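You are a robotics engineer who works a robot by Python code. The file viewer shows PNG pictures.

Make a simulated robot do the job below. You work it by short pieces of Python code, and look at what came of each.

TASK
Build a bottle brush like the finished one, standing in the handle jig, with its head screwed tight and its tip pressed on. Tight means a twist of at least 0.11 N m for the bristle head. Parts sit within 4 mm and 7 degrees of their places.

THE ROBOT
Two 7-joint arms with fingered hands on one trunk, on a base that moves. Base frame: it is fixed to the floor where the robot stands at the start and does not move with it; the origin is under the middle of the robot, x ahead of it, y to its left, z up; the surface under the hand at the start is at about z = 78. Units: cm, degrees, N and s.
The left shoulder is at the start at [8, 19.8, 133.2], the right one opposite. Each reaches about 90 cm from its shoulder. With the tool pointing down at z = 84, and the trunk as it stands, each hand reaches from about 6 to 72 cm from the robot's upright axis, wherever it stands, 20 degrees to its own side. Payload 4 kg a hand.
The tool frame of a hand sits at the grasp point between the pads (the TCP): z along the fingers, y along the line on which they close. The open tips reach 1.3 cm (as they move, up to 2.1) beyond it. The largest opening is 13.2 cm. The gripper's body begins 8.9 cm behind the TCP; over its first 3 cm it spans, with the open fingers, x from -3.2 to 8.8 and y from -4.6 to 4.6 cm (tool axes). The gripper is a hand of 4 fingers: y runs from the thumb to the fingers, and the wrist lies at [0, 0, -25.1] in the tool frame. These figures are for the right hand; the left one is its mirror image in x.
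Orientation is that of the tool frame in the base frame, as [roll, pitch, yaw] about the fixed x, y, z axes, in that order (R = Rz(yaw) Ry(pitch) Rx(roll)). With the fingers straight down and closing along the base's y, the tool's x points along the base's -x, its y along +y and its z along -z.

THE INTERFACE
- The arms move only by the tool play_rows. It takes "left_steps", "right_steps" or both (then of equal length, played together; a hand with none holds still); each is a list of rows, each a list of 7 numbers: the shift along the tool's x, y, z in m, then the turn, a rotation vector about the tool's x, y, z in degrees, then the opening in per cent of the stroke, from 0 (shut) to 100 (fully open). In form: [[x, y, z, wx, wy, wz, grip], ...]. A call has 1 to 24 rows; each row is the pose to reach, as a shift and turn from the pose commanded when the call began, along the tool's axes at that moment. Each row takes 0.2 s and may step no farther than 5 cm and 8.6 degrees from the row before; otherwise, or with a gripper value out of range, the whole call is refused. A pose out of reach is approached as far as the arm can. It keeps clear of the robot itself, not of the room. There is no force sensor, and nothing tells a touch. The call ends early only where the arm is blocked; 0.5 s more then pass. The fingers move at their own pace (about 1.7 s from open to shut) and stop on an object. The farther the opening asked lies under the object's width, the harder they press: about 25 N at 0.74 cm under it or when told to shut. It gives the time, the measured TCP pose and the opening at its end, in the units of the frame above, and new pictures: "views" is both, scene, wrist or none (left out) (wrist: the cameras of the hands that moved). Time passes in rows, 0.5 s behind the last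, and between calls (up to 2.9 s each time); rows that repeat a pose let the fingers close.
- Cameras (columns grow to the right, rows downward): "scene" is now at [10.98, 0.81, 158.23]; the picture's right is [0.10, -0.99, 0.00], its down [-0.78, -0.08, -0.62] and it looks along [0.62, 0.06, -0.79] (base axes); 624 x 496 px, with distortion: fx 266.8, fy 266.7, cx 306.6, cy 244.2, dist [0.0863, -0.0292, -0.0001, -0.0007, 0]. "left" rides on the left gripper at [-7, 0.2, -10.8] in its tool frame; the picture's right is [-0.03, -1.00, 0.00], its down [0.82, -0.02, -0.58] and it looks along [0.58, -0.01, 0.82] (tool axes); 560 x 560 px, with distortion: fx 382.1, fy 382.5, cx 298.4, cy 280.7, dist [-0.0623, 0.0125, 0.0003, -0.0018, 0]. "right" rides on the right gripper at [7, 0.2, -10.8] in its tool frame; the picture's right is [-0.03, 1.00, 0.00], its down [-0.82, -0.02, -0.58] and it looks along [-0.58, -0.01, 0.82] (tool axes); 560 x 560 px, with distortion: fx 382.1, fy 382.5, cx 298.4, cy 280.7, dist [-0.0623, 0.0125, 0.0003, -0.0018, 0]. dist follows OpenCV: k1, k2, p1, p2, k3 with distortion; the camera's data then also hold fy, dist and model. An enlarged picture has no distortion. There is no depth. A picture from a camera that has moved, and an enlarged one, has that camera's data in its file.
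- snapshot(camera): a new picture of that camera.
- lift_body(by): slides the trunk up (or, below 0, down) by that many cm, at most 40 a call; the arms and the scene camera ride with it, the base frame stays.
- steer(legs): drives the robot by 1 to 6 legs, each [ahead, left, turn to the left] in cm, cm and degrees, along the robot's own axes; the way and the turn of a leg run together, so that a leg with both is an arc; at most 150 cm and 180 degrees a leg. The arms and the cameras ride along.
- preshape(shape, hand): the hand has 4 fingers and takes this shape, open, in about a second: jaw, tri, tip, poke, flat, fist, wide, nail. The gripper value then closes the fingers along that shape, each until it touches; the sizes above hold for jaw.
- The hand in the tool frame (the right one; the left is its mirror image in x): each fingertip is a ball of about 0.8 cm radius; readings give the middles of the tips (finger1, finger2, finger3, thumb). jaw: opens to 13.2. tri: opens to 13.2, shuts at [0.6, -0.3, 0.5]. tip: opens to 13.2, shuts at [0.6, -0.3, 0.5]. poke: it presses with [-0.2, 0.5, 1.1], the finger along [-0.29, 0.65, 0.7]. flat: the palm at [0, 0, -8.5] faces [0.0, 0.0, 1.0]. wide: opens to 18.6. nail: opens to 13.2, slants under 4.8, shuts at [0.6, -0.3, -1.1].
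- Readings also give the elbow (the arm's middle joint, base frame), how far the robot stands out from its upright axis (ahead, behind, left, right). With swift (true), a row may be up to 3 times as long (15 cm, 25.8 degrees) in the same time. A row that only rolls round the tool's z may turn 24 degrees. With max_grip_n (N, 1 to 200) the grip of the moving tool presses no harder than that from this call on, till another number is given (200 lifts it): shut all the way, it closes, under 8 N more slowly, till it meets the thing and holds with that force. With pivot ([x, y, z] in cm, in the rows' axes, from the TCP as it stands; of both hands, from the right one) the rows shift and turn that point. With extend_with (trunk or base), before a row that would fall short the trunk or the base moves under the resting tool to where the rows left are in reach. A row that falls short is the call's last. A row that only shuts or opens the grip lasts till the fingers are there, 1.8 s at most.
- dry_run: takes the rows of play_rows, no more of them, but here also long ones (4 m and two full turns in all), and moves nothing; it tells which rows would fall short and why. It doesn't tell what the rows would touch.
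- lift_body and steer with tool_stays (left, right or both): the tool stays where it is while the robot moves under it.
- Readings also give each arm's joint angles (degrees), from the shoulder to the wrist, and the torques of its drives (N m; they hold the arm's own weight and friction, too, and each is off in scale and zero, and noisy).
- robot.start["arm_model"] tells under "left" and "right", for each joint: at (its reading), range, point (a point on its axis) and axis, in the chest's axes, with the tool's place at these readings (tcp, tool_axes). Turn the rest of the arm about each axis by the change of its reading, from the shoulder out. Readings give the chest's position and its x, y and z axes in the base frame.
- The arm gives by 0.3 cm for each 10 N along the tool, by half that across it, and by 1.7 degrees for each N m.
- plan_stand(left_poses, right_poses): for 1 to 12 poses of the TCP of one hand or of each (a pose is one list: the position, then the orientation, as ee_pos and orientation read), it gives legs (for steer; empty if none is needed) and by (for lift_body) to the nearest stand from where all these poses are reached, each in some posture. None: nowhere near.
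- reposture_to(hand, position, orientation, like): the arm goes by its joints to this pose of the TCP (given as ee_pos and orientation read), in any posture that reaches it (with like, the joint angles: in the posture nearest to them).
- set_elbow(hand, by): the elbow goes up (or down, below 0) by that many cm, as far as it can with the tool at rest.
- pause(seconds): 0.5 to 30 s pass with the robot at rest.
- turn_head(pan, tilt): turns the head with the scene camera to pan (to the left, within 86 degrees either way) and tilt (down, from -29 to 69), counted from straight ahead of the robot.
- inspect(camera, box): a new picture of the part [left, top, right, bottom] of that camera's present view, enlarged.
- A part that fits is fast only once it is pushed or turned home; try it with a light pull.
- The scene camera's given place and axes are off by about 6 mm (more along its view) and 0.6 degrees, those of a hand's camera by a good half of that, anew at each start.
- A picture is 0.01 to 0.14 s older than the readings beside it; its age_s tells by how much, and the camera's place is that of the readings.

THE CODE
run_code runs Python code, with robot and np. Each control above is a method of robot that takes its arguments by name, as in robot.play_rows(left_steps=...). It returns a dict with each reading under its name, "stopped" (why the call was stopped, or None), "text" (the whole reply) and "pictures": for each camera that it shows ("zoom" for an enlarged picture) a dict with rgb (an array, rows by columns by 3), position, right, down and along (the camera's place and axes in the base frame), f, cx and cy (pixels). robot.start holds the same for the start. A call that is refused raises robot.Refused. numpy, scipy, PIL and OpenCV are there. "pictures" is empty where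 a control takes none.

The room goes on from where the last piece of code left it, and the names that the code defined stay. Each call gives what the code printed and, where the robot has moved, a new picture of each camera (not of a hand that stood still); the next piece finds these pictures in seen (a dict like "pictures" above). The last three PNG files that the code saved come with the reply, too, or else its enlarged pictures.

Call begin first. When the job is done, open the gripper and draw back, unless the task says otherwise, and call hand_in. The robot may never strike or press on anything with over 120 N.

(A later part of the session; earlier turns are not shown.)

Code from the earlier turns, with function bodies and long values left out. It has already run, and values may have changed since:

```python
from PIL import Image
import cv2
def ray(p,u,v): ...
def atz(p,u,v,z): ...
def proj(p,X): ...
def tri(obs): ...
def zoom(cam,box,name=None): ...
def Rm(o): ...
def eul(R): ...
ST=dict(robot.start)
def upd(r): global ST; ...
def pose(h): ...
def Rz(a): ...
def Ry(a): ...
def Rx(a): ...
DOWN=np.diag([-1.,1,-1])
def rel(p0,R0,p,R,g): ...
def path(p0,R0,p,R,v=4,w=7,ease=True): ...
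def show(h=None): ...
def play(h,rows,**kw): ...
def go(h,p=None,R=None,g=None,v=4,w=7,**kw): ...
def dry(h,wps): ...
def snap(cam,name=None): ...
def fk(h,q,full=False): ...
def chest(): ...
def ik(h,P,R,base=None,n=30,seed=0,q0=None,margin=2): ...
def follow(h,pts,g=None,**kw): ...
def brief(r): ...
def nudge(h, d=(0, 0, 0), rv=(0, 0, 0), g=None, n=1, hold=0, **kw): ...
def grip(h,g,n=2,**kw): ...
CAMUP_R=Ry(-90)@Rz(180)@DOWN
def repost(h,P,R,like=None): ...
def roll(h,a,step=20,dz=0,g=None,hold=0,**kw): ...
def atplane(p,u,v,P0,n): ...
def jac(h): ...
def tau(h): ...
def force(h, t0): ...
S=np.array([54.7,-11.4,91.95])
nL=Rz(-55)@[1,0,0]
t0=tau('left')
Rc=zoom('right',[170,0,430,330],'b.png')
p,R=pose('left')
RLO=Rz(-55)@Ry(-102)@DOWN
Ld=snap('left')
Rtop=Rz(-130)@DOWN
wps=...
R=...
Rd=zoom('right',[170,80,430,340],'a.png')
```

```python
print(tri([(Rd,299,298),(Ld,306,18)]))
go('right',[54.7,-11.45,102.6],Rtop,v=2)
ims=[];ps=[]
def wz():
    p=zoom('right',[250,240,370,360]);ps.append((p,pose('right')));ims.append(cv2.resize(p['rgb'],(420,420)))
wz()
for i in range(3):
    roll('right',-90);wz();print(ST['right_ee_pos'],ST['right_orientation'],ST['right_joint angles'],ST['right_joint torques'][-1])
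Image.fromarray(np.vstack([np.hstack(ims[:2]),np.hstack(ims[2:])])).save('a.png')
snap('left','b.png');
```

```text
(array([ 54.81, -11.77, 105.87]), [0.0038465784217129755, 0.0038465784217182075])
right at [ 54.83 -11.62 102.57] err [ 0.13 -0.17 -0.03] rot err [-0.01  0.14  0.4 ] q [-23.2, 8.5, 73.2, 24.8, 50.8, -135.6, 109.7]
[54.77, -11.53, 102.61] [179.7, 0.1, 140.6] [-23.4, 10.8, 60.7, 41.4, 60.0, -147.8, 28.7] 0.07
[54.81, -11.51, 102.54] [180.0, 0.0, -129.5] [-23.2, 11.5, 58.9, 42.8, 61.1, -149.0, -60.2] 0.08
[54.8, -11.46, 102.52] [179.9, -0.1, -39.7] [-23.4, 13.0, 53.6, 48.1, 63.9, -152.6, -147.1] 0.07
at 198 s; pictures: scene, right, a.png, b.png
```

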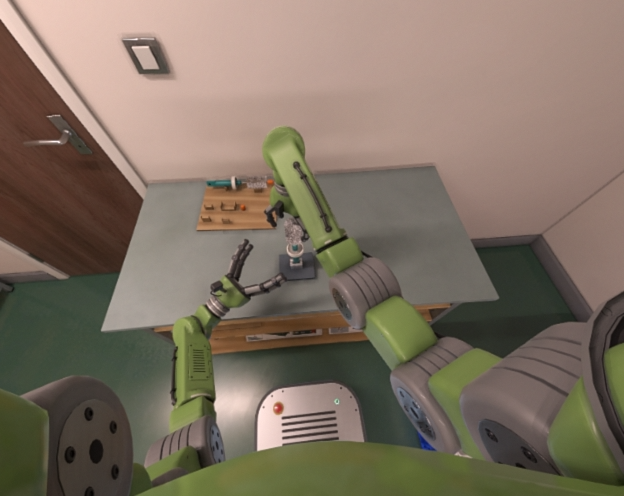

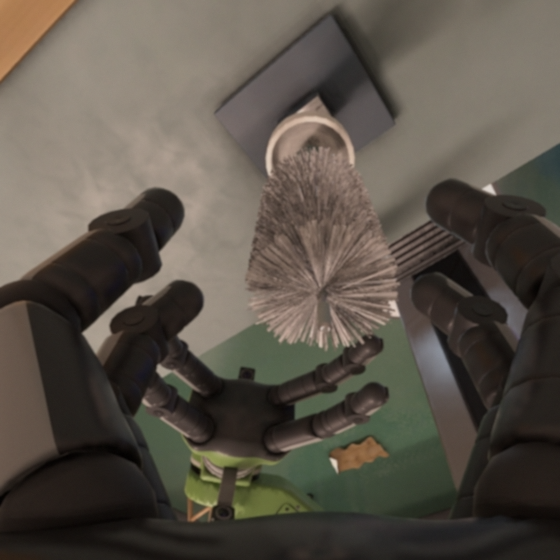

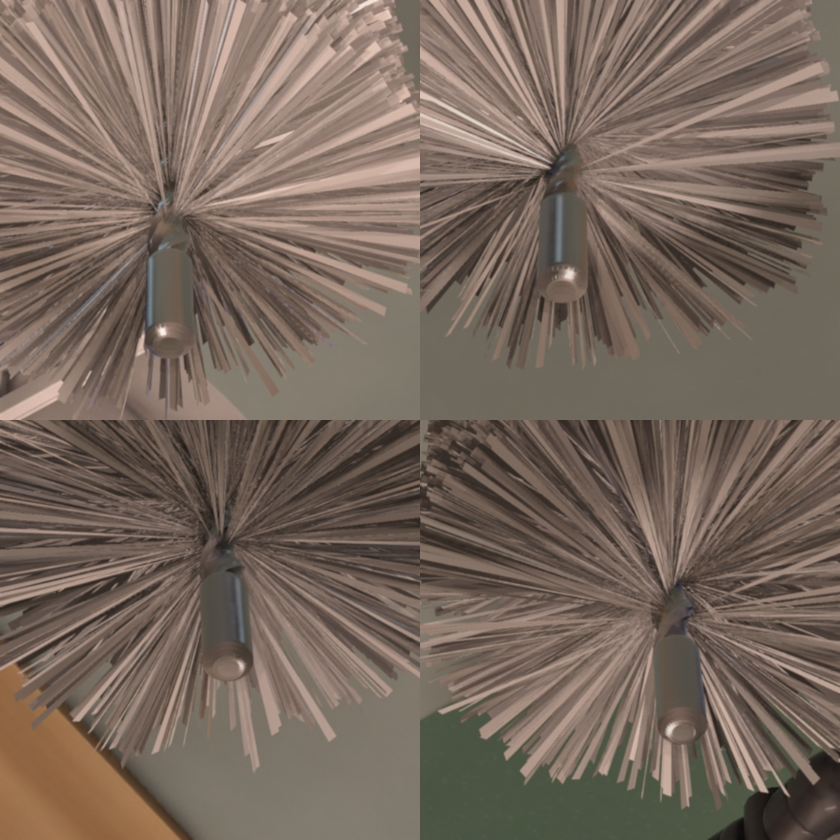

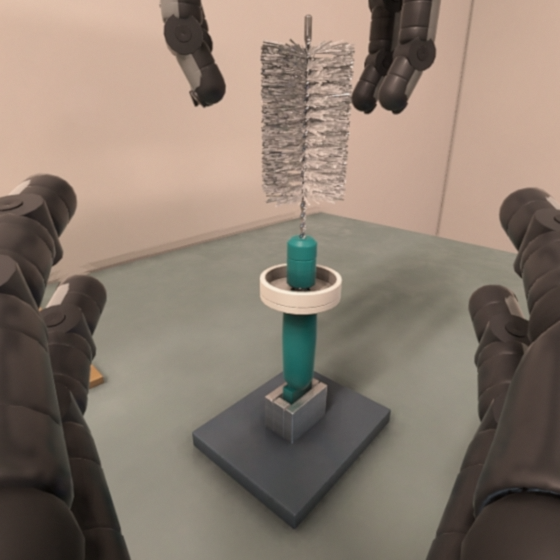

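```python
uv=np.array([(169,343),(142,290),(229,246),(261,311)])*560/420
W=[];A=[];B=[]
for (p,(P,R)),q in zip(ps,uv):
    X=atz(p,*q,P[2]+3.3); l=R.T@(X-P); print(X,l)
    A.append(np.c_[R.T[:2,:2],np.eye(2)]);B.append(l[:2])
sol=np.linalg.lstsq(np.vstack(A),np.hstack(B),rcond=None)[0];print('world offset',sol[:2],'camera bias',sol[2:],np.vstack(A)@sol-np.hstack(B))
```

```text
[ 54.87 -11.77 105.87] [-0.09  0.12 -3.3 ]
[ 54.59 -11.42 105.91] [ 0.2  -0.01 -3.3 ]
[ 54.09 -11.8  105.84] [ 0.68  0.38 -3.3 ]
[ 54.5  -11.97 105.82] [ 0.1   0.59 -3.3 ]
world offset [-0.29 -0.21] camera bias [0.22 0.27] [-0.03  0.06  0.11 -0.06 -0.12 -0.02  0.04  0.02]
at 198 s; pictures: none, as the robot has not moved
```

```python
nudge('right',(-0.25,-0.17,0))
def t7(n=4):
    v=[]
    for i in range(n):
        upd(robot.pause(seconds=0.5));v.append(ST['right_joint torques'][-1])
    return v
roll('right',-15);print('after ccw',ST['right_joint torques'][-1],t7())
roll('right',8);print('after cw',ST['right_joint torques'][-1],t7())
tb=tau('right')
grip('right',0,n=3,max_grip_n=5)
print(force('right',tb),t7());show('right')
Le=zoom('left',[240,220,360,340],'a.png')
snap('left','b.png');
```

```text
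after ccw 0.05 [0.1, 0.07, 0.08, 0.07]
after cw 0.09 [0.05, 0.07, 0.08, 0.07]
right opening 2.24 tips [[1.81, 1.95, 0.47], [-1.78, 1.94, 0.46], [-1.79, -1.85, 0.44], [1.89, -1.96, 0.52]]
[-1.17 -0.19  0.63] [0.08, 0.07, 0.08, 0.08]
right pos [54.6, -11.66, 102.64] ori [-179.9, 0.1, -32.7] open 2.24 q [-23.1, 12.5, 53.5, 49.1, 65.1, -153.8, -153.1] elb [26.75, -21.45, 117.94]
at 209 s; pictures: scene, right, a.png, b.png
```

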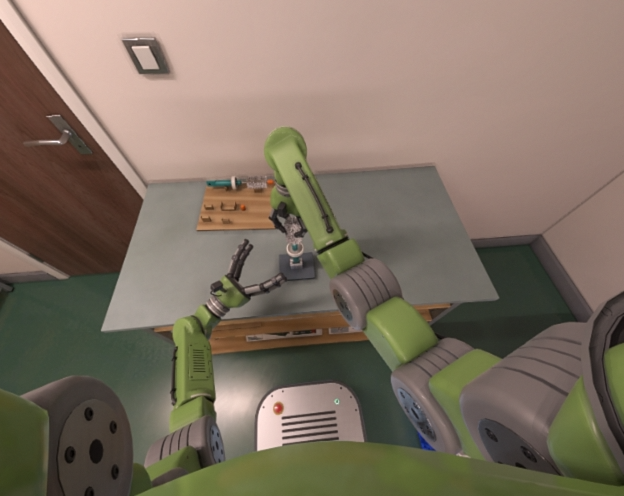

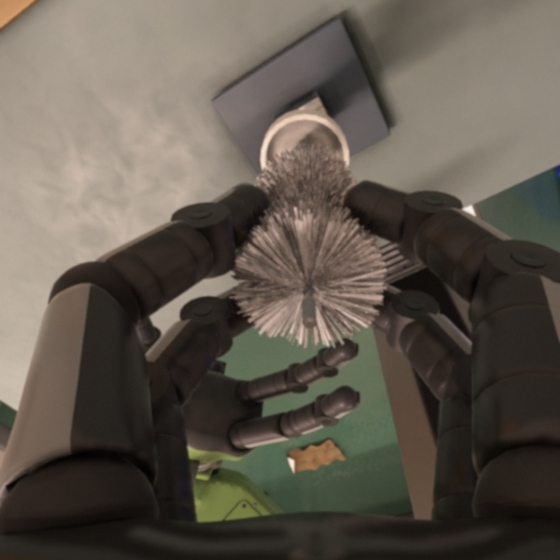

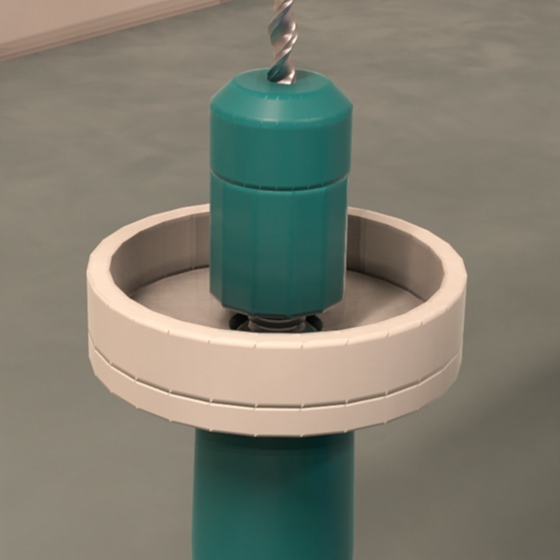

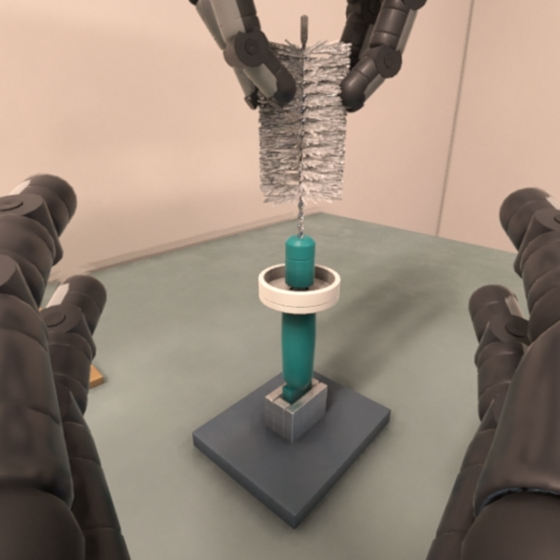

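```python
def ferr(p):
    a=p['rgb'].astype(int);m=(a[...,1]-a[...,0]>25)&(a[...,2]-a[...,0]>20)
    ys=np.where(m[:,150:410].sum(1)>40)[0]
    g=np.where(np.diff(ys)>20)[0]
    return int(ys[0]),int(ys[g[0]]) if len(g) else -1,int(ys[g[-1]+1]) if len(g) else -1
print(ferr(Le))
nudge('right',(0,0,-0.1));print(force('right',tb))
ims=[]
for i in range(5):
    roll('right',60,step=12,dz=0.035)
    p=zoom('left',[240,220,360,340]);ims.append(cv2.resize(p['rgb'],(373,373)))
    print(ST['right_joint angles'][-1],ST['right_ee_pos'],'t7',ST['right_joint torques'][-1],force('right',tb),ferr(p),ST['right_opening'])
    if abs(ST['right_joint torques'][-1]-0.075)>0.09:break
ims=[cv2.resize(Le['rgb'],(373,373))]+ims
while len(ims)<6: ims.append(ims[0]*0)
Image.fromarray(np.vstack([np.hstack(ims[:3]),np.hstack(ims[3:])])).save('a.png')
```

```text
(75, 312, 453)
[ 2.31  0.04 -2.03]
-101.1 [54.48, -11.62, 102.65] t7 0.07 [ 0.07 -0.03 -2.02] (80, 317, 461) 2.15
-46.6 [54.6, -11.67, 102.54] t7 0.09 [-0.46 -0.02 -1.35] (82, 318, 461) 2.07
7.8 [54.65, -11.66, 102.5] t7 0.05 [-0.19 -0.2  -1.39] (81, 318, 454) 2.15
64.9 [54.6, -11.63, 102.44] t7 0.04 [ 0.74  0.19 -2.32] (82, 319, 455) 2.1
124.3 [54.37, -11.71, 102.53] t7 0.04 [ 0.31 -0.1  -1.61] (85, 321, 457) 2.17
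at 217 s; pictures: scene, right, a.png
```

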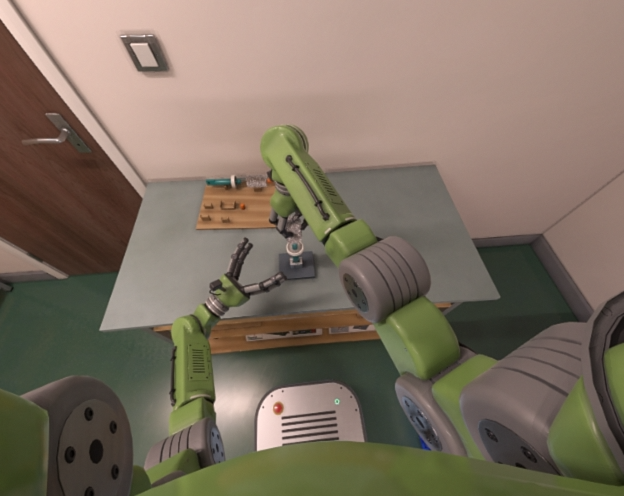

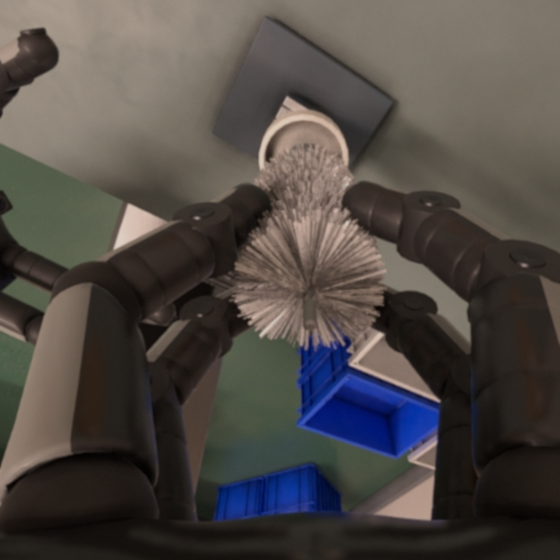

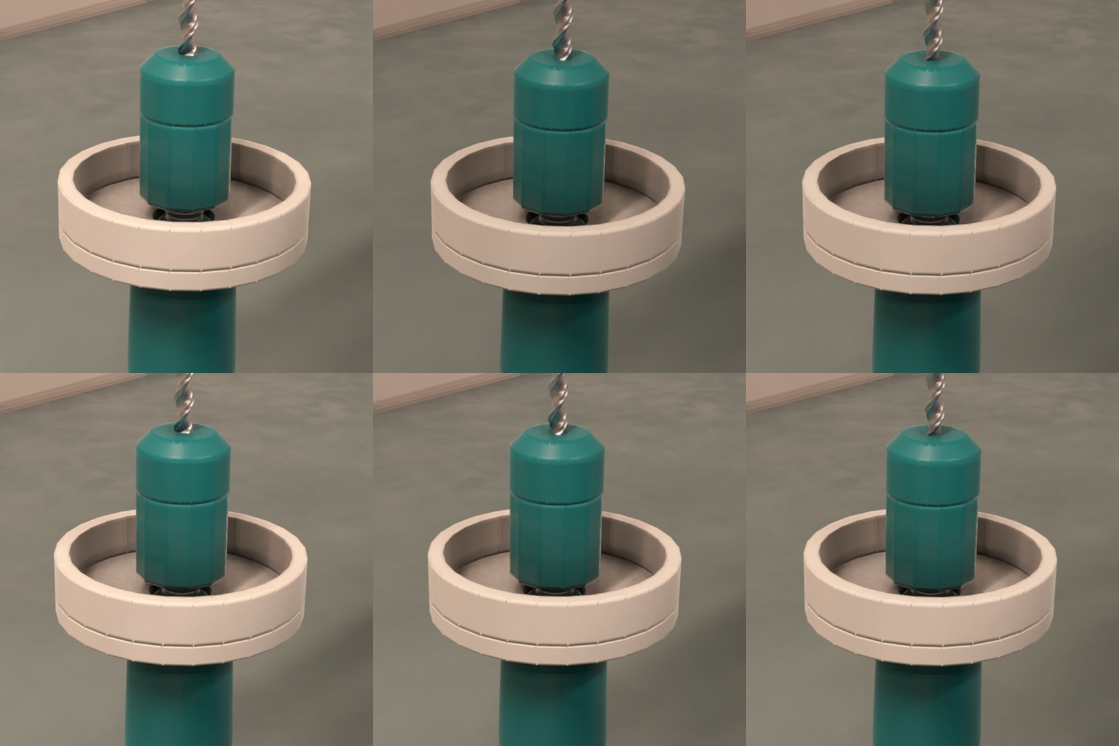

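```python
pz=zoom('right',[250,240,370,360])
Image.fromarray(np.hstack([ps[3][0]['rgb'],pz['rgb']])).save('a.png')
print(t7(4))
```

```text
[0.05, 0.1, 0.1, 0.06]
at 219 s; pictures: scene, a.png
```

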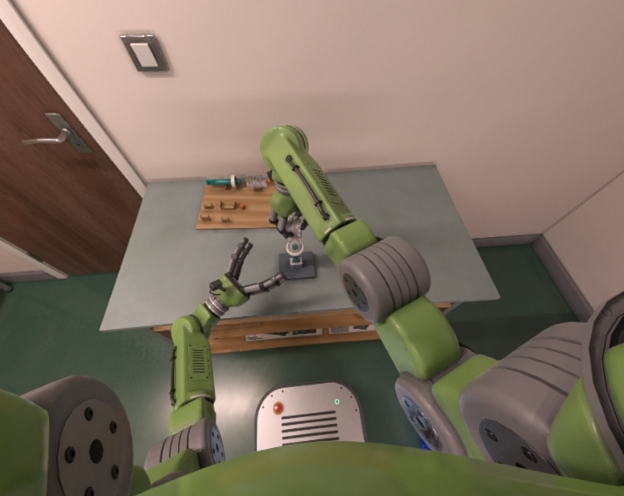

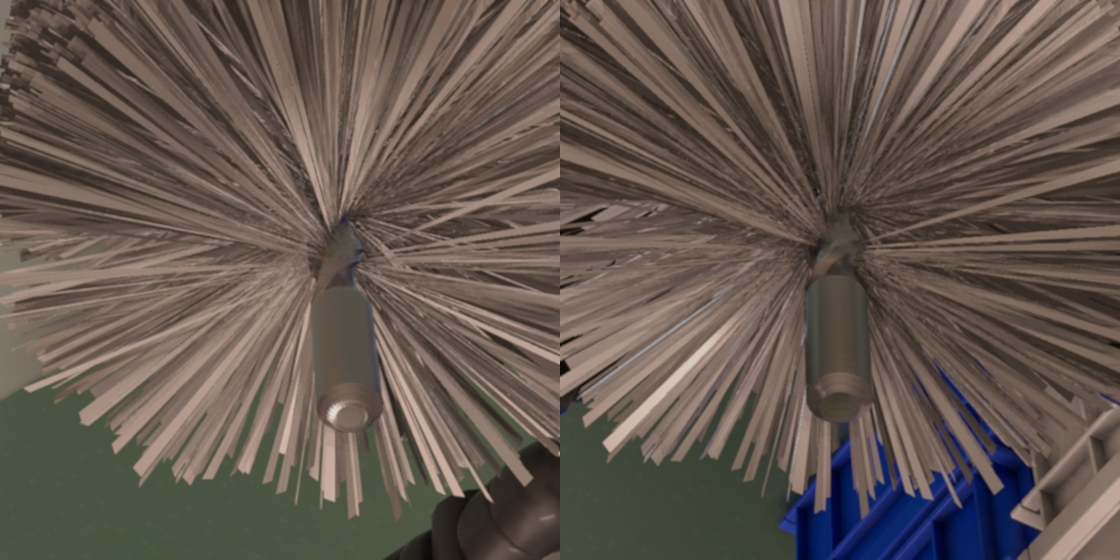

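```python
TOT=300;LOG=[]
def regrip(N=4.5,q=-160):
    grip('right',45,n=1)
    P,R=pose('right')
    roll('right',q-ST['right_joint angles'][-1],step=22)
    P,R=pose('right')
    e=np.array([54.58,-11.64,102.55])-P
    tilt=np.cross(R[:,2],[0,0,-1]);
    nudge('right',e*0.6*(np.abs(e)>0.15),rv=np.degrees(tilt)*0.6*(np.abs(np.degrees(tilt))>0.3))
    global tb;tb=tau('right')
    grip('right',0,n=2,max_grip_n=N)
    nudge('right',(0,0,-0.05))
def stroke(step=30,thr=0.07):
    global TOT
    out=[]
    while ST['right_joint angles'][-1]+step<163:
        roll('right',step,step=10,dz=0.125*step/360);TOT+=step
        t=ST['right_joint torques'][-1];out.append(t);LOG.append((TOT,t))
        if abs(t-0.075)>thr:
            v=t7(2)
            if abs(np.mean(v)-0.075)>thr*0.8: print('torque',out,v);return True
    print(TOT,out);return False
def gap(name=None):
    p=zoom('left',[240,220,360,340],name);print('ferr',ferr(p),force('right',tb),ST['right_ee_pos']);return p
for k in range(2):
    regrip();hit=stroke();gap('ab'[k]+'.png')
    if hit:break
```

```text
right opening 5.85 tips [[1.82, 3.63, 0.6], [-1.84, 3.68, 0.52], [-1.73, -3.68, 0.46], [1.83, -3.8, 0.53]]
right opening 2.24 tips [[1.84, 1.83, 0.52], [-1.86, 2.08, 0.51], [-1.78, -2.1, 0.47], [1.93, -1.82, 0.61]]
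600 [0.06, 0.06, 0.07, 0.11, 0.11, 0.09, 0.08, 0.06, 0.06, 0.08]
ferr (92, 328, 457) [0.34 0.16 0.1 ] [54.57, -11.65, 102.13]
right opening 5.82 tips [[1.8, 3.69, 0.64], [-1.8, 3.68, 0.44], [-1.78, -3.8, 0.51], [1.92, -3.7, 0.55]]
right opening 2.14 tips [[1.75, 2.06, 0.62], [-1.8, 2.12, 0.45], [-1.84, -1.88, 0.51], [1.96, -1.77, 0.47]]
900 [0.08, 0.06, 0.08, 0.04, 0.11, 0.06, 0.06, 0.05, 0.05, 0.04]
ferr (98, 331, 456) [ 1.18 -0.32  0.69] [54.46, -11.58, 102.16]
at 253 s; pictures: scene, right, a.png, b.png
```

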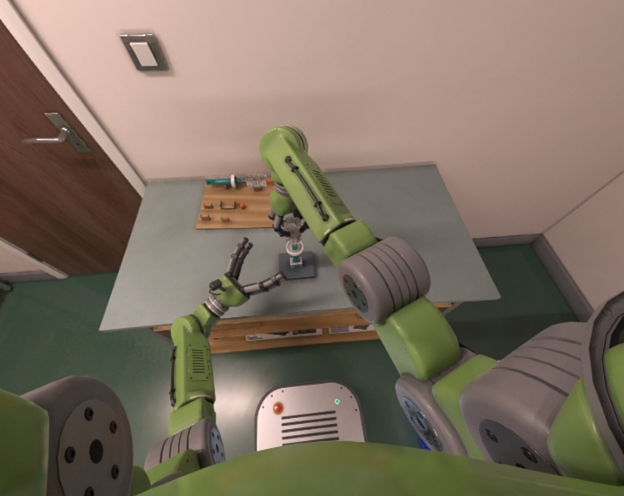

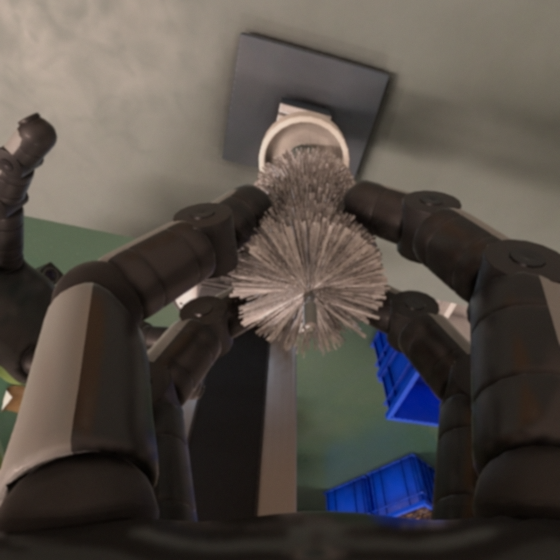

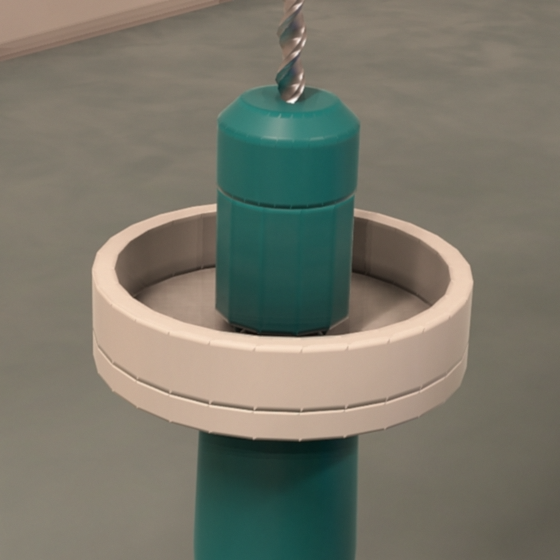

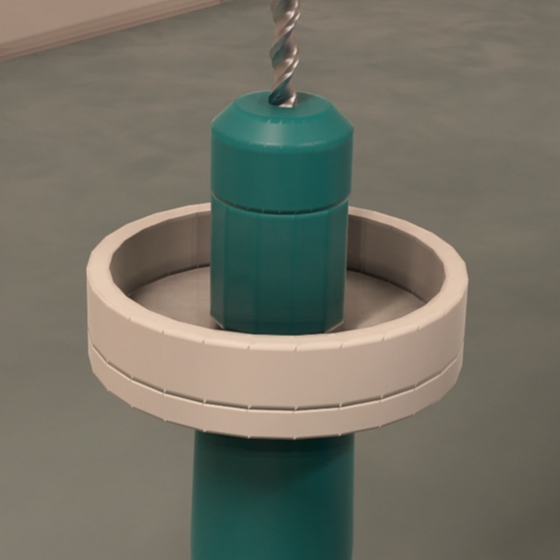

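```python
regrip();hit=stroke(step=20);gap('a.png')
```

```text
right opening 5.92 tips [[1.77, 3.71, 0.49], [-1.83, 3.64, 0.5], [-1.81, -3.73, 0.5], [1.95, -3.76, 0.52]]
right opening 2.4 tips [[1.8, 2.14, 0.52], [-1.76, 2.17, 0.52], [-1.84, -2.0, 0.49], [1.87, -1.96, 0.51]]
1220 [0.08, 0.08, 0.06, 0.07, 0.1, 0.11, 0.06, 0.05, 0.05, 0.07, 0.07, 0.07, 0.07, 0.06, 0.11, 0.09]
ferr (107, 332, 456) [0.75 0.15 0.74] [54.39, -11.63, 102.14]
at 273 s; pictures: scene, right, a.png
```

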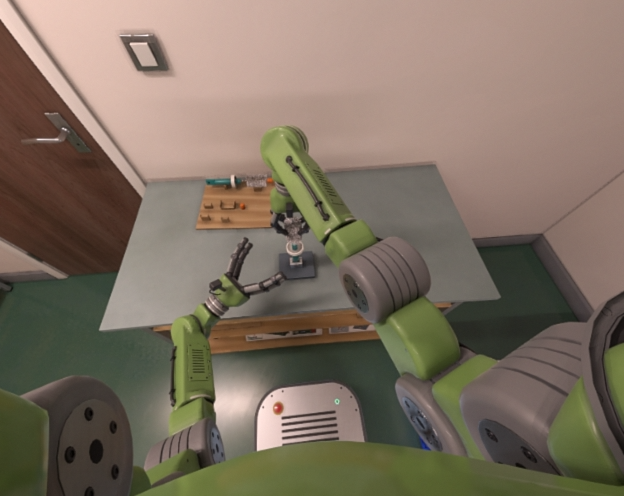

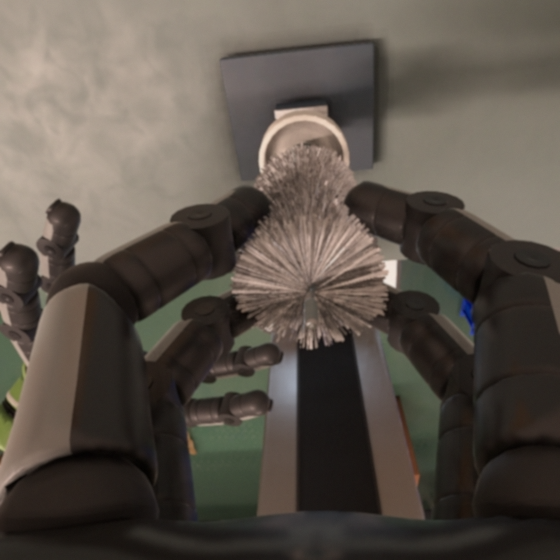

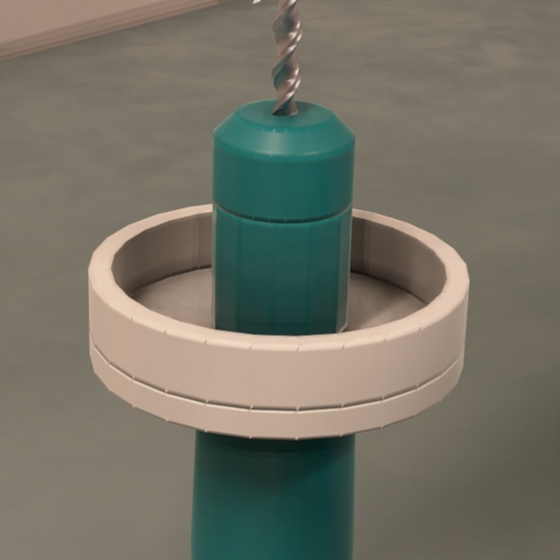

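```python
regrip();hit=stroke(step=15,thr=0.06);gap('a.png');print(hit,TOT,ST['right_joint angles'])
```

```text
right opening 5.82 tips [[1.82, 3.62, 0.54], [-1.83, 3.77, 0.59], [-1.8, -3.78, 0.59], [1.76, -3.72, 0.44]]
right opening 2.4 tips [[1.88, 2.12, 0.57], [-1.79, 1.88, 0.42], [-1.78, -1.77, 0.45], [1.96, -2.03, 0.52]]
1535 [0.11, 0.05, 0.08, 0.08, 0.1, 0.05, 0.05, 0.09, 0.09, 0.11, 0.07, 0.11, 0.1, 0.07, 0.1, 0.08, 0.05, 0.1, 0.09, 0.1, 0.07]
ferr (114, 330, 453) [ 0.57  0.12 -1.64] [54.61, -11.69, 102.25]
False 1535 [-23.3, 9.5, 88.2, 1.1, 42.4, -122.7, 155.2]
at 298 s; pictures: scene, right, a.png
```

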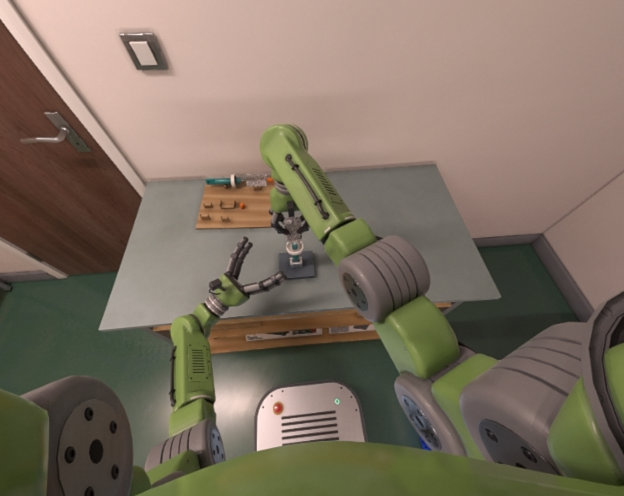

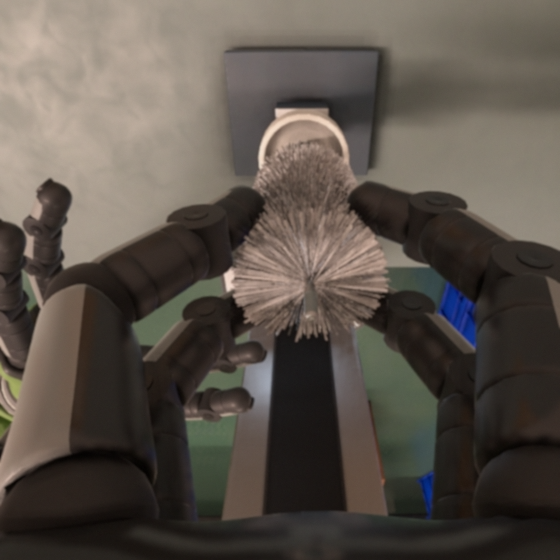

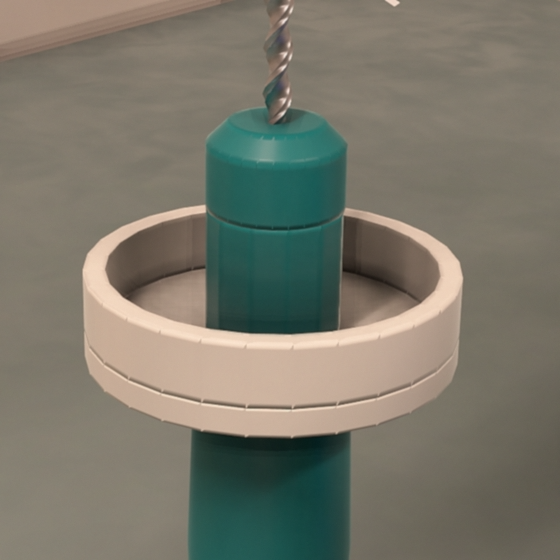

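```python
go('left',S-nL*10+[0,0,9.5],Rz(-55)@Ry(-90)@DOWN,v=1.5)
p=snap('left');c=proj(p,[54.6,-11.6,91])[0];print(c)
BOX=[c[0]-50,c[1]-55,c[0]+50,c[1]+45]
zoom('left',BOX,'a.png')
regrip();hit=stroke(step=12,thr=0.06);zoom('left',BOX,'b.png');print(hit,TOT,ST['right_joint angles'])
```

```text
left at [ 48.81  -3.47 101.54] err [-0.15 -0.26  0.09] rot err [-0.11  0.17 -0.2 ] q [17.6, -40.3, 47.3, 77.5, 115.5, -81.5, 17.5]
[296.02 310.63]
right opening 5.89 tips [[1.69, 3.7, 0.53], [-1.82, 3.72, 0.6], [-1.81, -3.71, 0.48], [1.86, -3.87, 0.56]]
right opening 2.49 tips [[1.88, 2.0, 0.44], [-1.83, 1.95, 0.52], [-1.71, -1.91, 0.49], [1.94, -1.99, 0.5]]
torque [0.12, 0.11, 0.14, 0.13, 0.18] [0.13, 0.15]
True 1595 [-23.0, 8.3, 69.2, 32.7, 55.8, -142.3, -87.0]
at 314 s; pictures: scene, right, left, a.png, b.png
```

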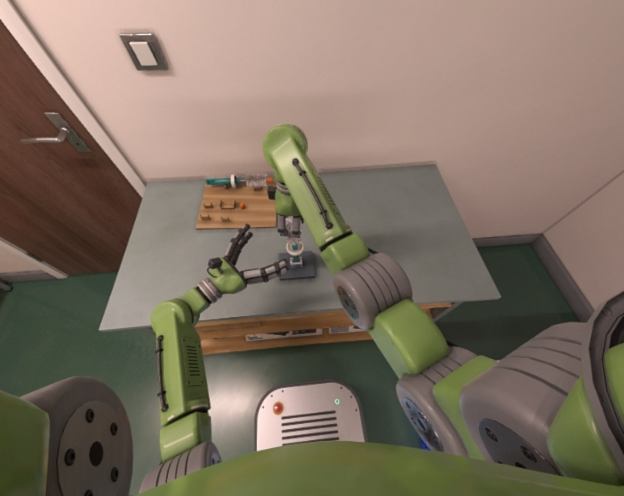

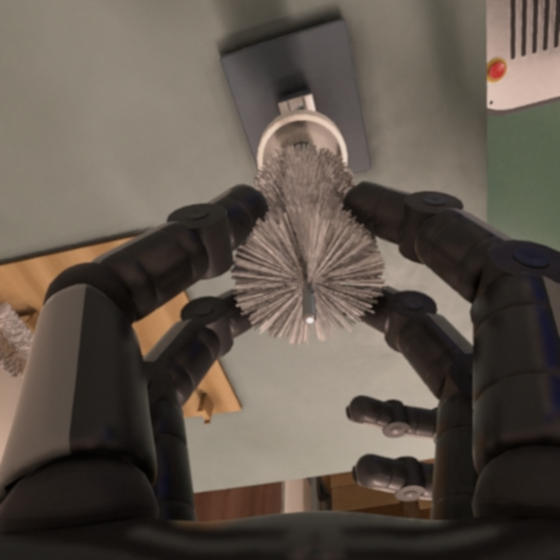

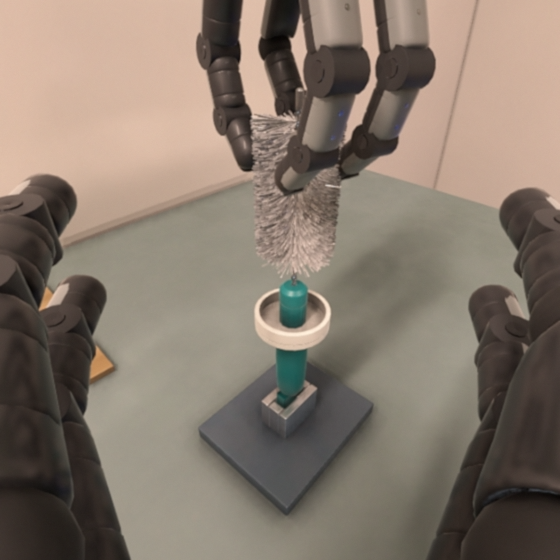

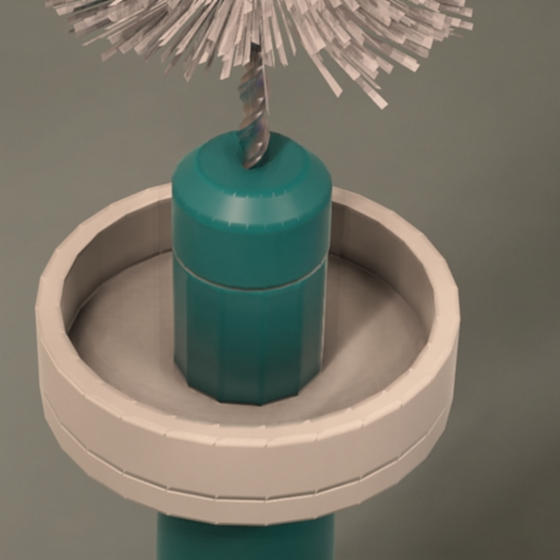

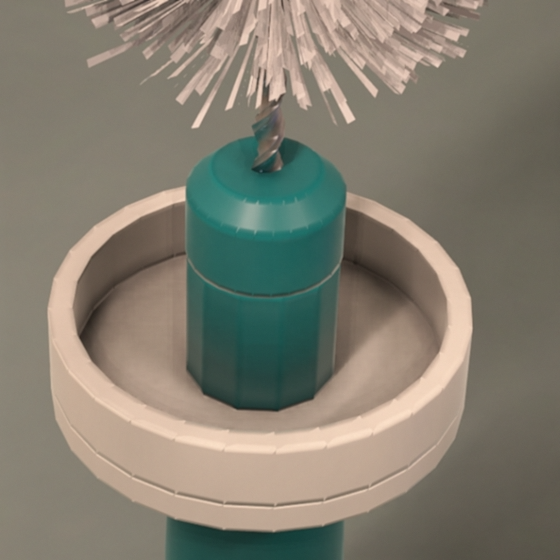

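```python
def polar():
    p=zoom('right',[225,190,395,360]);P,R=pose('right')
    g=cv2.cvtColor(p['rgb'],cv2.COLOR_RGB2GRAY).astype(np.float32)
    c=atz(p,277,318,P[2]+1.5)
    th=np.radians(np.arange(0,360,0.5));out=[]
    for rr in np.arange(1.3,2.1,0.1):
        X=c+rr*(np.outer(np.cos(th),R[:,0])+np.outer(np.sin(th),R[:,1]))
        uv=proj(p,X).astype(np.float32)
        out.append(cv2.remap(g,uv[None,:,0],uv[None,:,1],cv2.INTER_LINEAR)[0])
    o=np.mean(out,0);from scipy.ndimage import gaussian_filter1d as gf
    o=gf(o,1,mode='wrap')-gf(o,14,mode='wrap');return o/np.linalg.norm(o),p
def slip(a,b):
    cc=np.array([a@np.roll(b,-k) for k in range(-120,121)]);k=cc.argmax();return (k-120)*.5,round(float(cc[k]),2)
A0,p0=polar();Image.fromarray(p0['rgb']).save('a.png')
v=t7(8);print('now',np.mean(v)-0.075)
for i in range(4):
    roll('right',10,step=5);TOT+=10
    v=[ST['right_joint torques'][-1]]+t7(7);A1,p1=polar()
    print(TOT,'net',round(np.mean(v)-0.075,3),v,'slip',slip(A0,A1))
    if np.mean(v)-0.075>0.15:break
Image.fromarray(p1['rgb']).save('b.png')
```

```text
now 0.08125
1605 net 0.111 [0.2, 0.19, 0.19, 0.19, 0.19, 0.17, 0.18, 0.18] slip (np.float64(-1.5), 0.93)
1615 net 0.154 [0.24, 0.22, 0.23, 0.23, 0.22, 0.23, 0.23, 0.23] slip (np.float64(-2.0), 0.88)
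at 326 s; pictures: scene, right, a.png, b.png
```

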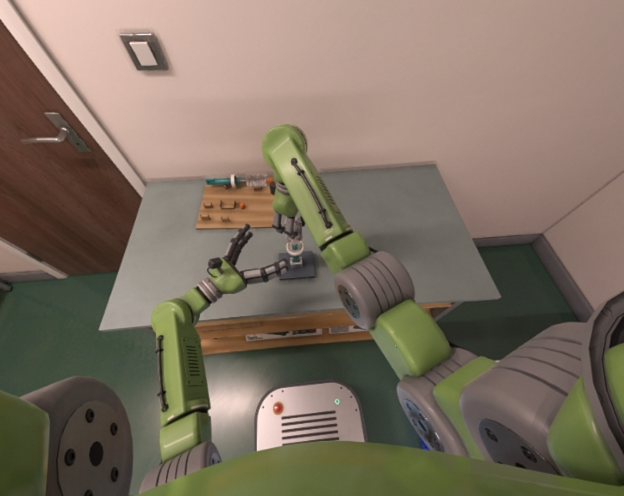

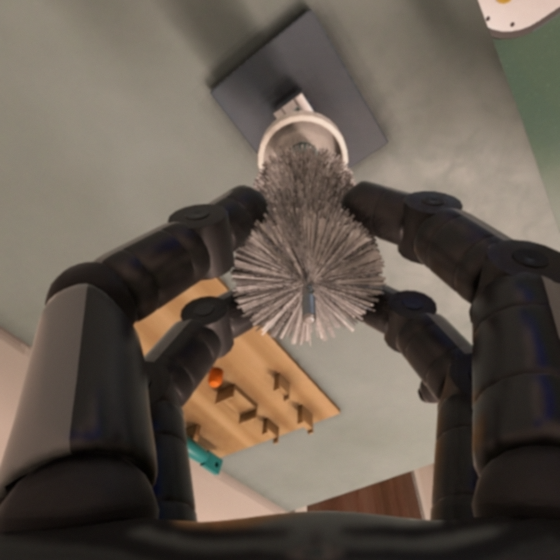

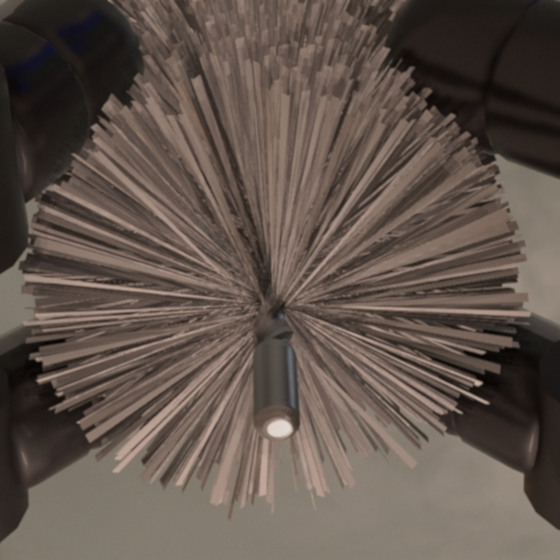

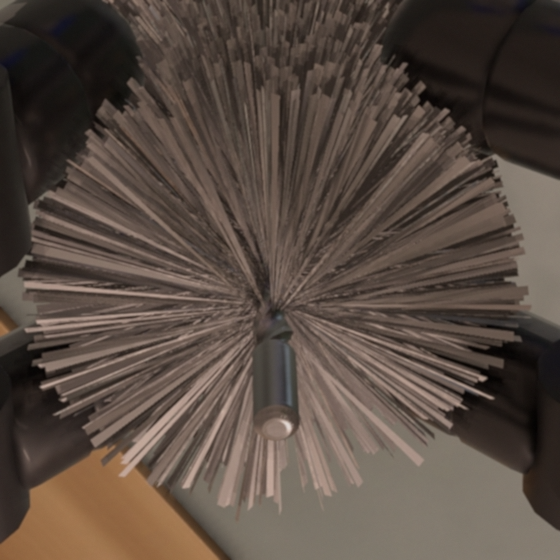

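```python
roll('right',5,step=5);TOT+=5
v=t7(8);A1,p1=polar();print('loaded',np.mean(v),v,slip(A0,A1))
La=zoom('left',BOX,'a.png')
grip('right',50,n=2)
v2=t7(8);A2,p2=polar();print('free',np.mean(v2),v2,'net',np.mean(v)-np.mean(v2),slip(A0,A2))
Lb=zoom('left',BOX,'b.png')
```

```text
loaded 0.22249999999999998 [0.23, 0.24, 0.23, 0.21, 0.21, 0.22, 0.22, 0.22] (np.float64(-2.0), 0.88)
right opening 6.55 tips [[1.81, 4.1, 0.49], [-1.79, 4.1, 0.54], [-1.77, -4.1, 0.47], [1.84, -4.09, 0.45]]
free 0.07 [0.07, 0.08, 0.05, 0.06, 0.07, 0.08, 0.07, 0.08] net 0.15249999999999997 (np.float64(-3.0), 0.42)
at 337 s; pictures: scene, right, a.png, b.png
```

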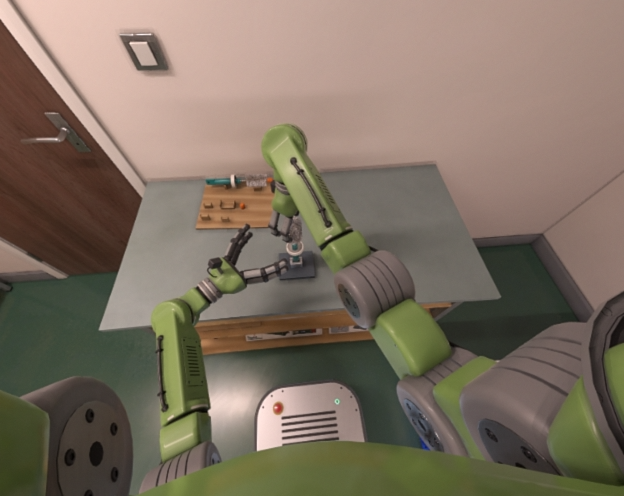

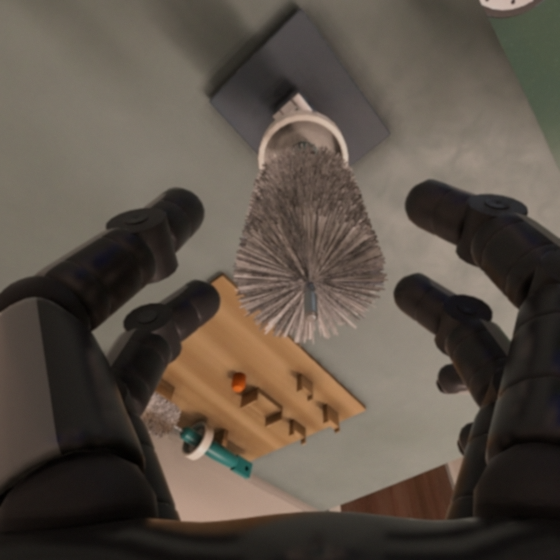

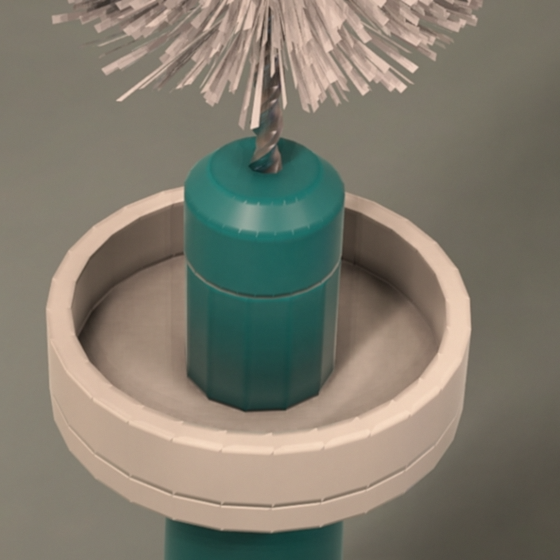

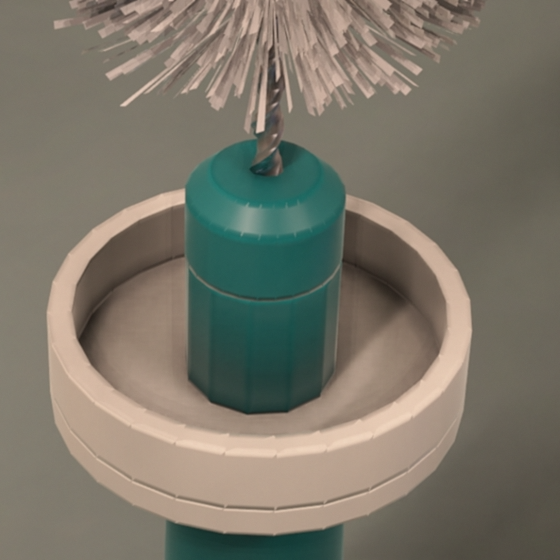

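```python
grip('right',0,n=2,max_grip_n=5)
b=np.mean(t7(6));A0,p0=polar();print('gripped idle',b)
for i in range(4):
    roll('right',4,step=4);TOT+=4
    v=t7(6);A1,p1=polar()
    print(TOT,'net',round(np.mean(v)-0.073,3),v,'slip',slip(A0,A1))
    if np.mean(v)-0.073>0.175:break
La=zoom('left',[BOX[0]-40,BOX[1],BOX[2]+40,BOX[3]+100],'a.png')
```

```text
right opening 2.32 tips [[1.79, 2.17, 0.5], [-1.81, 2.08, 0.52], [-1.8, -1.7, 0.51], [1.81, -1.91, 0.59]]
gripped idle 0.07500000000000001
1624 net 0.094 [0.18, 0.15, 0.17, 0.18, 0.16, 0.16] slip (np.float64(-4.0), 0.65)
1628 net 0.175 [0.27, 0.25, 0.24, 0.24, 0.24, 0.25] slip (np.float64(-5.0), 0.67)
at 349 s; pictures: scene, right, a.png
```

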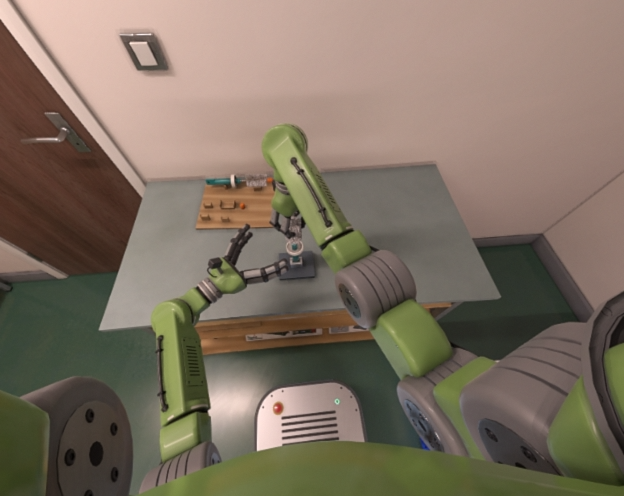

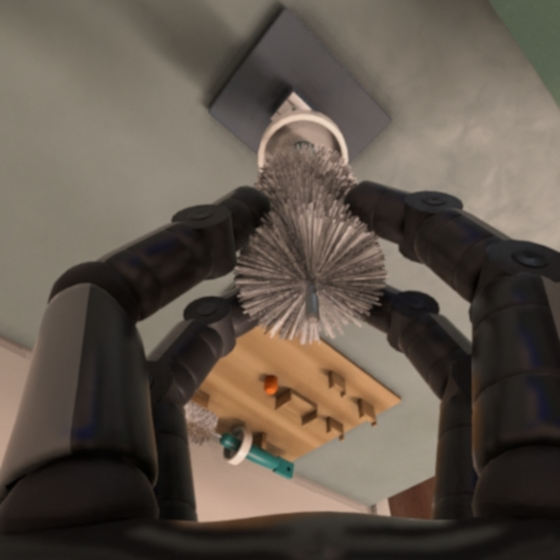

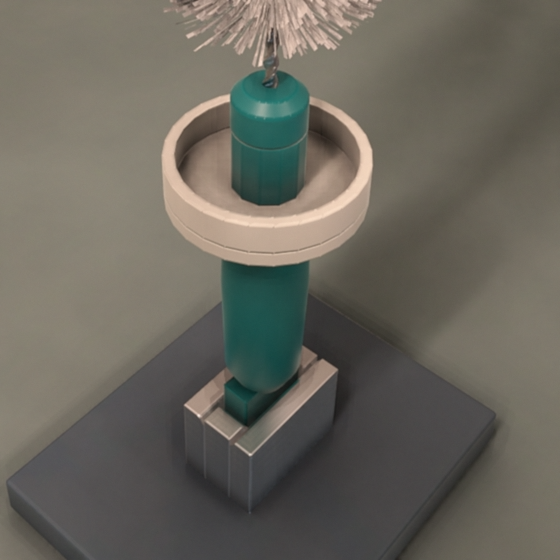

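```python
grip('right',55,n=2)
nudge('right',(0,0,7.5),n=4)
go('right',[58,-24,109],Rz(0)@DOWN,v=3)
upd(robot.preshape(shape='tri',hand='right'));print(ST['right_fingertips'],ST['right_opening'])
for g in (40,25,15,8):
    grip('right',g,n=2,max_grip_n=8)
    if g==15: snap('right','a.png')
show()
```

```text
right opening 7.2 tips [[1.85, 4.42, 0.49], [-1.84, 4.44, 0.55], [-1.7, -4.42, 0.5], [1.74, -4.36, 0.58]]
right at [ 57.8  -24.19 108.95] err [-0.2  -0.19 -0.05] rot err [-0.1 -0.1 -0.1] q [-8.3, 14.7, 85.4, 9.4, 54.4, -140.6, -31.1]
[[1.74, 7.25, 0.48], [-1.79, 7.45, 0.53], [-1.87, -7.33, 0.56], [1.98, -7.37, 0.58]] 12.63
right opening 5.12 tips [[1.84, 3.4, 0.61], [-1.87, 3.37, 0.63], [-1.75, -3.4, 0.52], [1.8, -3.42, 0.58]]
right opening 3.31 tips [[1.91, 2.27, 0.48], [-1.78, 2.29, 0.54], [-1.76, -2.39, 0.45], [1.75, -2.41, 0.51]]
right opening 1.96 tips [[1.81, 1.63, 0.49], [-1.82, 1.7, 0.44], [-1.81, -1.76, 0.52], [1.8, -1.86, 0.51]]
right opening 1.07 tips [[1.92, 1.29, 0.47], [-1.79, 1.3, 0.5], [-1.73, -1.24, 0.51], [1.81, -1.28, 0.52]]
left pos [48.97, -3.42, 101.44] ori [-93.6, 89.7, -148.8] open 13.17 q [17.5, -40.3, 47.3, 77.4, 115.5, -81.4, 17.4] elb [5.33, 10.16, 108.05]
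right pos [57.8, -24.17, 108.96] ori [-179.9, 0.2, 180.0] open 1.07 q [-8.3, 14.6, 85.4, 9.5, 54.4, -140.6, -31.2] elb [27.85, -26.64, 127.43]
at 361 s; pictures: scene, right, a.png
```

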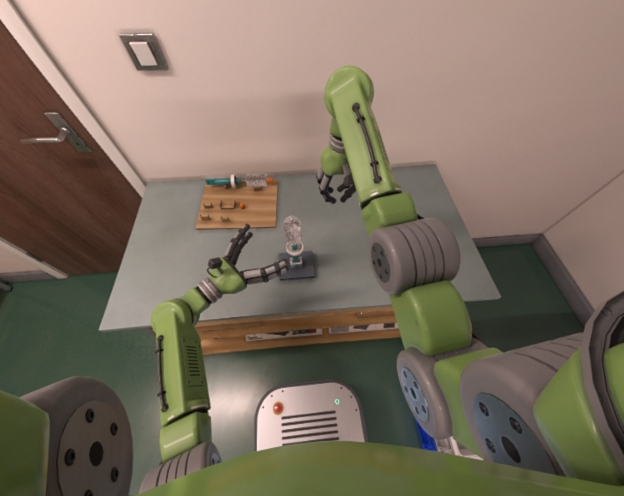

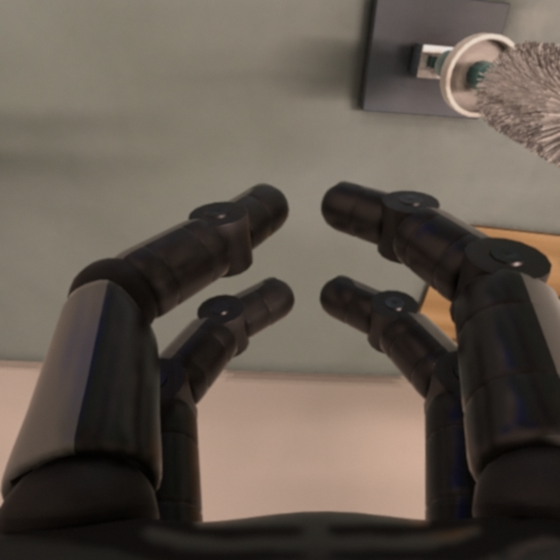

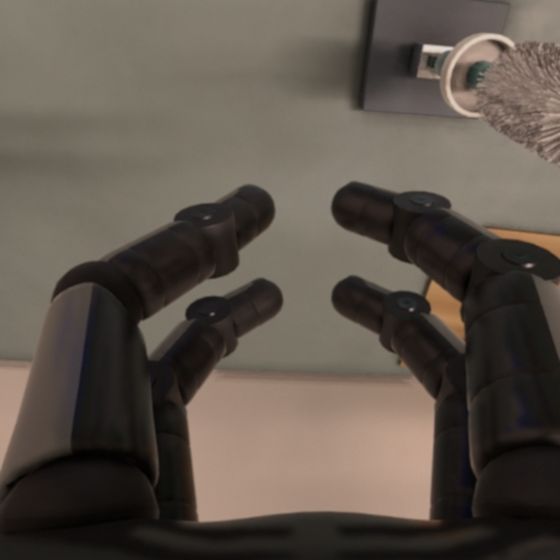

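```python
upd(robot.preshape(shape='tip',hand='right'));print(ST['right_fingertips'],ST['right_opening'])
for g in (25,12):
    grip('right',g,n=2,max_grip_n=8)
snap('right','a.png')
for b in [(15,15,-4,116),(13,10,20,116)]:
    print(b,ik('right',[82,6.05,80.5],Rz(0)@DOWN,b,n=6),ik('right',[83.8,4.25,80.5],Rz(90)@DOWN,b,n=6))
```

```text
[[1.76, 7.08, 0.72], [-1.78, 7.04, 0.57], [-1.81, -7.2, 0.6], [1.8, -7.23, 0.64]] 12.31
right opening 3.29 tips [[1.92, 2.4, 0.49], [-1.82, 2.41, 0.53], [-1.88, -2.38, 0.54], [1.85, -2.42, 0.48]]
right opening 1.6 tips [[1.73, 1.53, 0.54], [-1.77, 1.63, 0.46], [-1.82, -1.45, 0.57], [1.85, -1.6, 0.42]]
(15, 15, -4, 116) [array([-14.6 ,  57.86,   6.55,  36.98, 135.08, 126.75,  55.67]), array([ -14.59,   56.56,   10.48,   33.52,   44.1 , -125.38,  -35.31])] [array([-12.68,  67.03,  -0.72,  29.59, 140.14, 118.17, -31.18]), array([ -12.68,   66.77,   -0.07,   29.13,   39.81, -118.05, -131.51])]
(13, 10, 20, 116) [array([  7.73,  33.23,  34.37,  41.69, 125.42, 140.84,  47.69]), array([   7.74,   31.1 ,   42.58,   32.81,   50.71, -135.5 ,  -27.02])] [array([  9.87,  37.45,  32.6 ,  36.51, 129.19, 135.63, -40.68]), array([   9.87,   36.74,   35.43,   33.43,   49.61, -133.9 , -120.26])]
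at 366 s; pictures: scene, right, a.png
```

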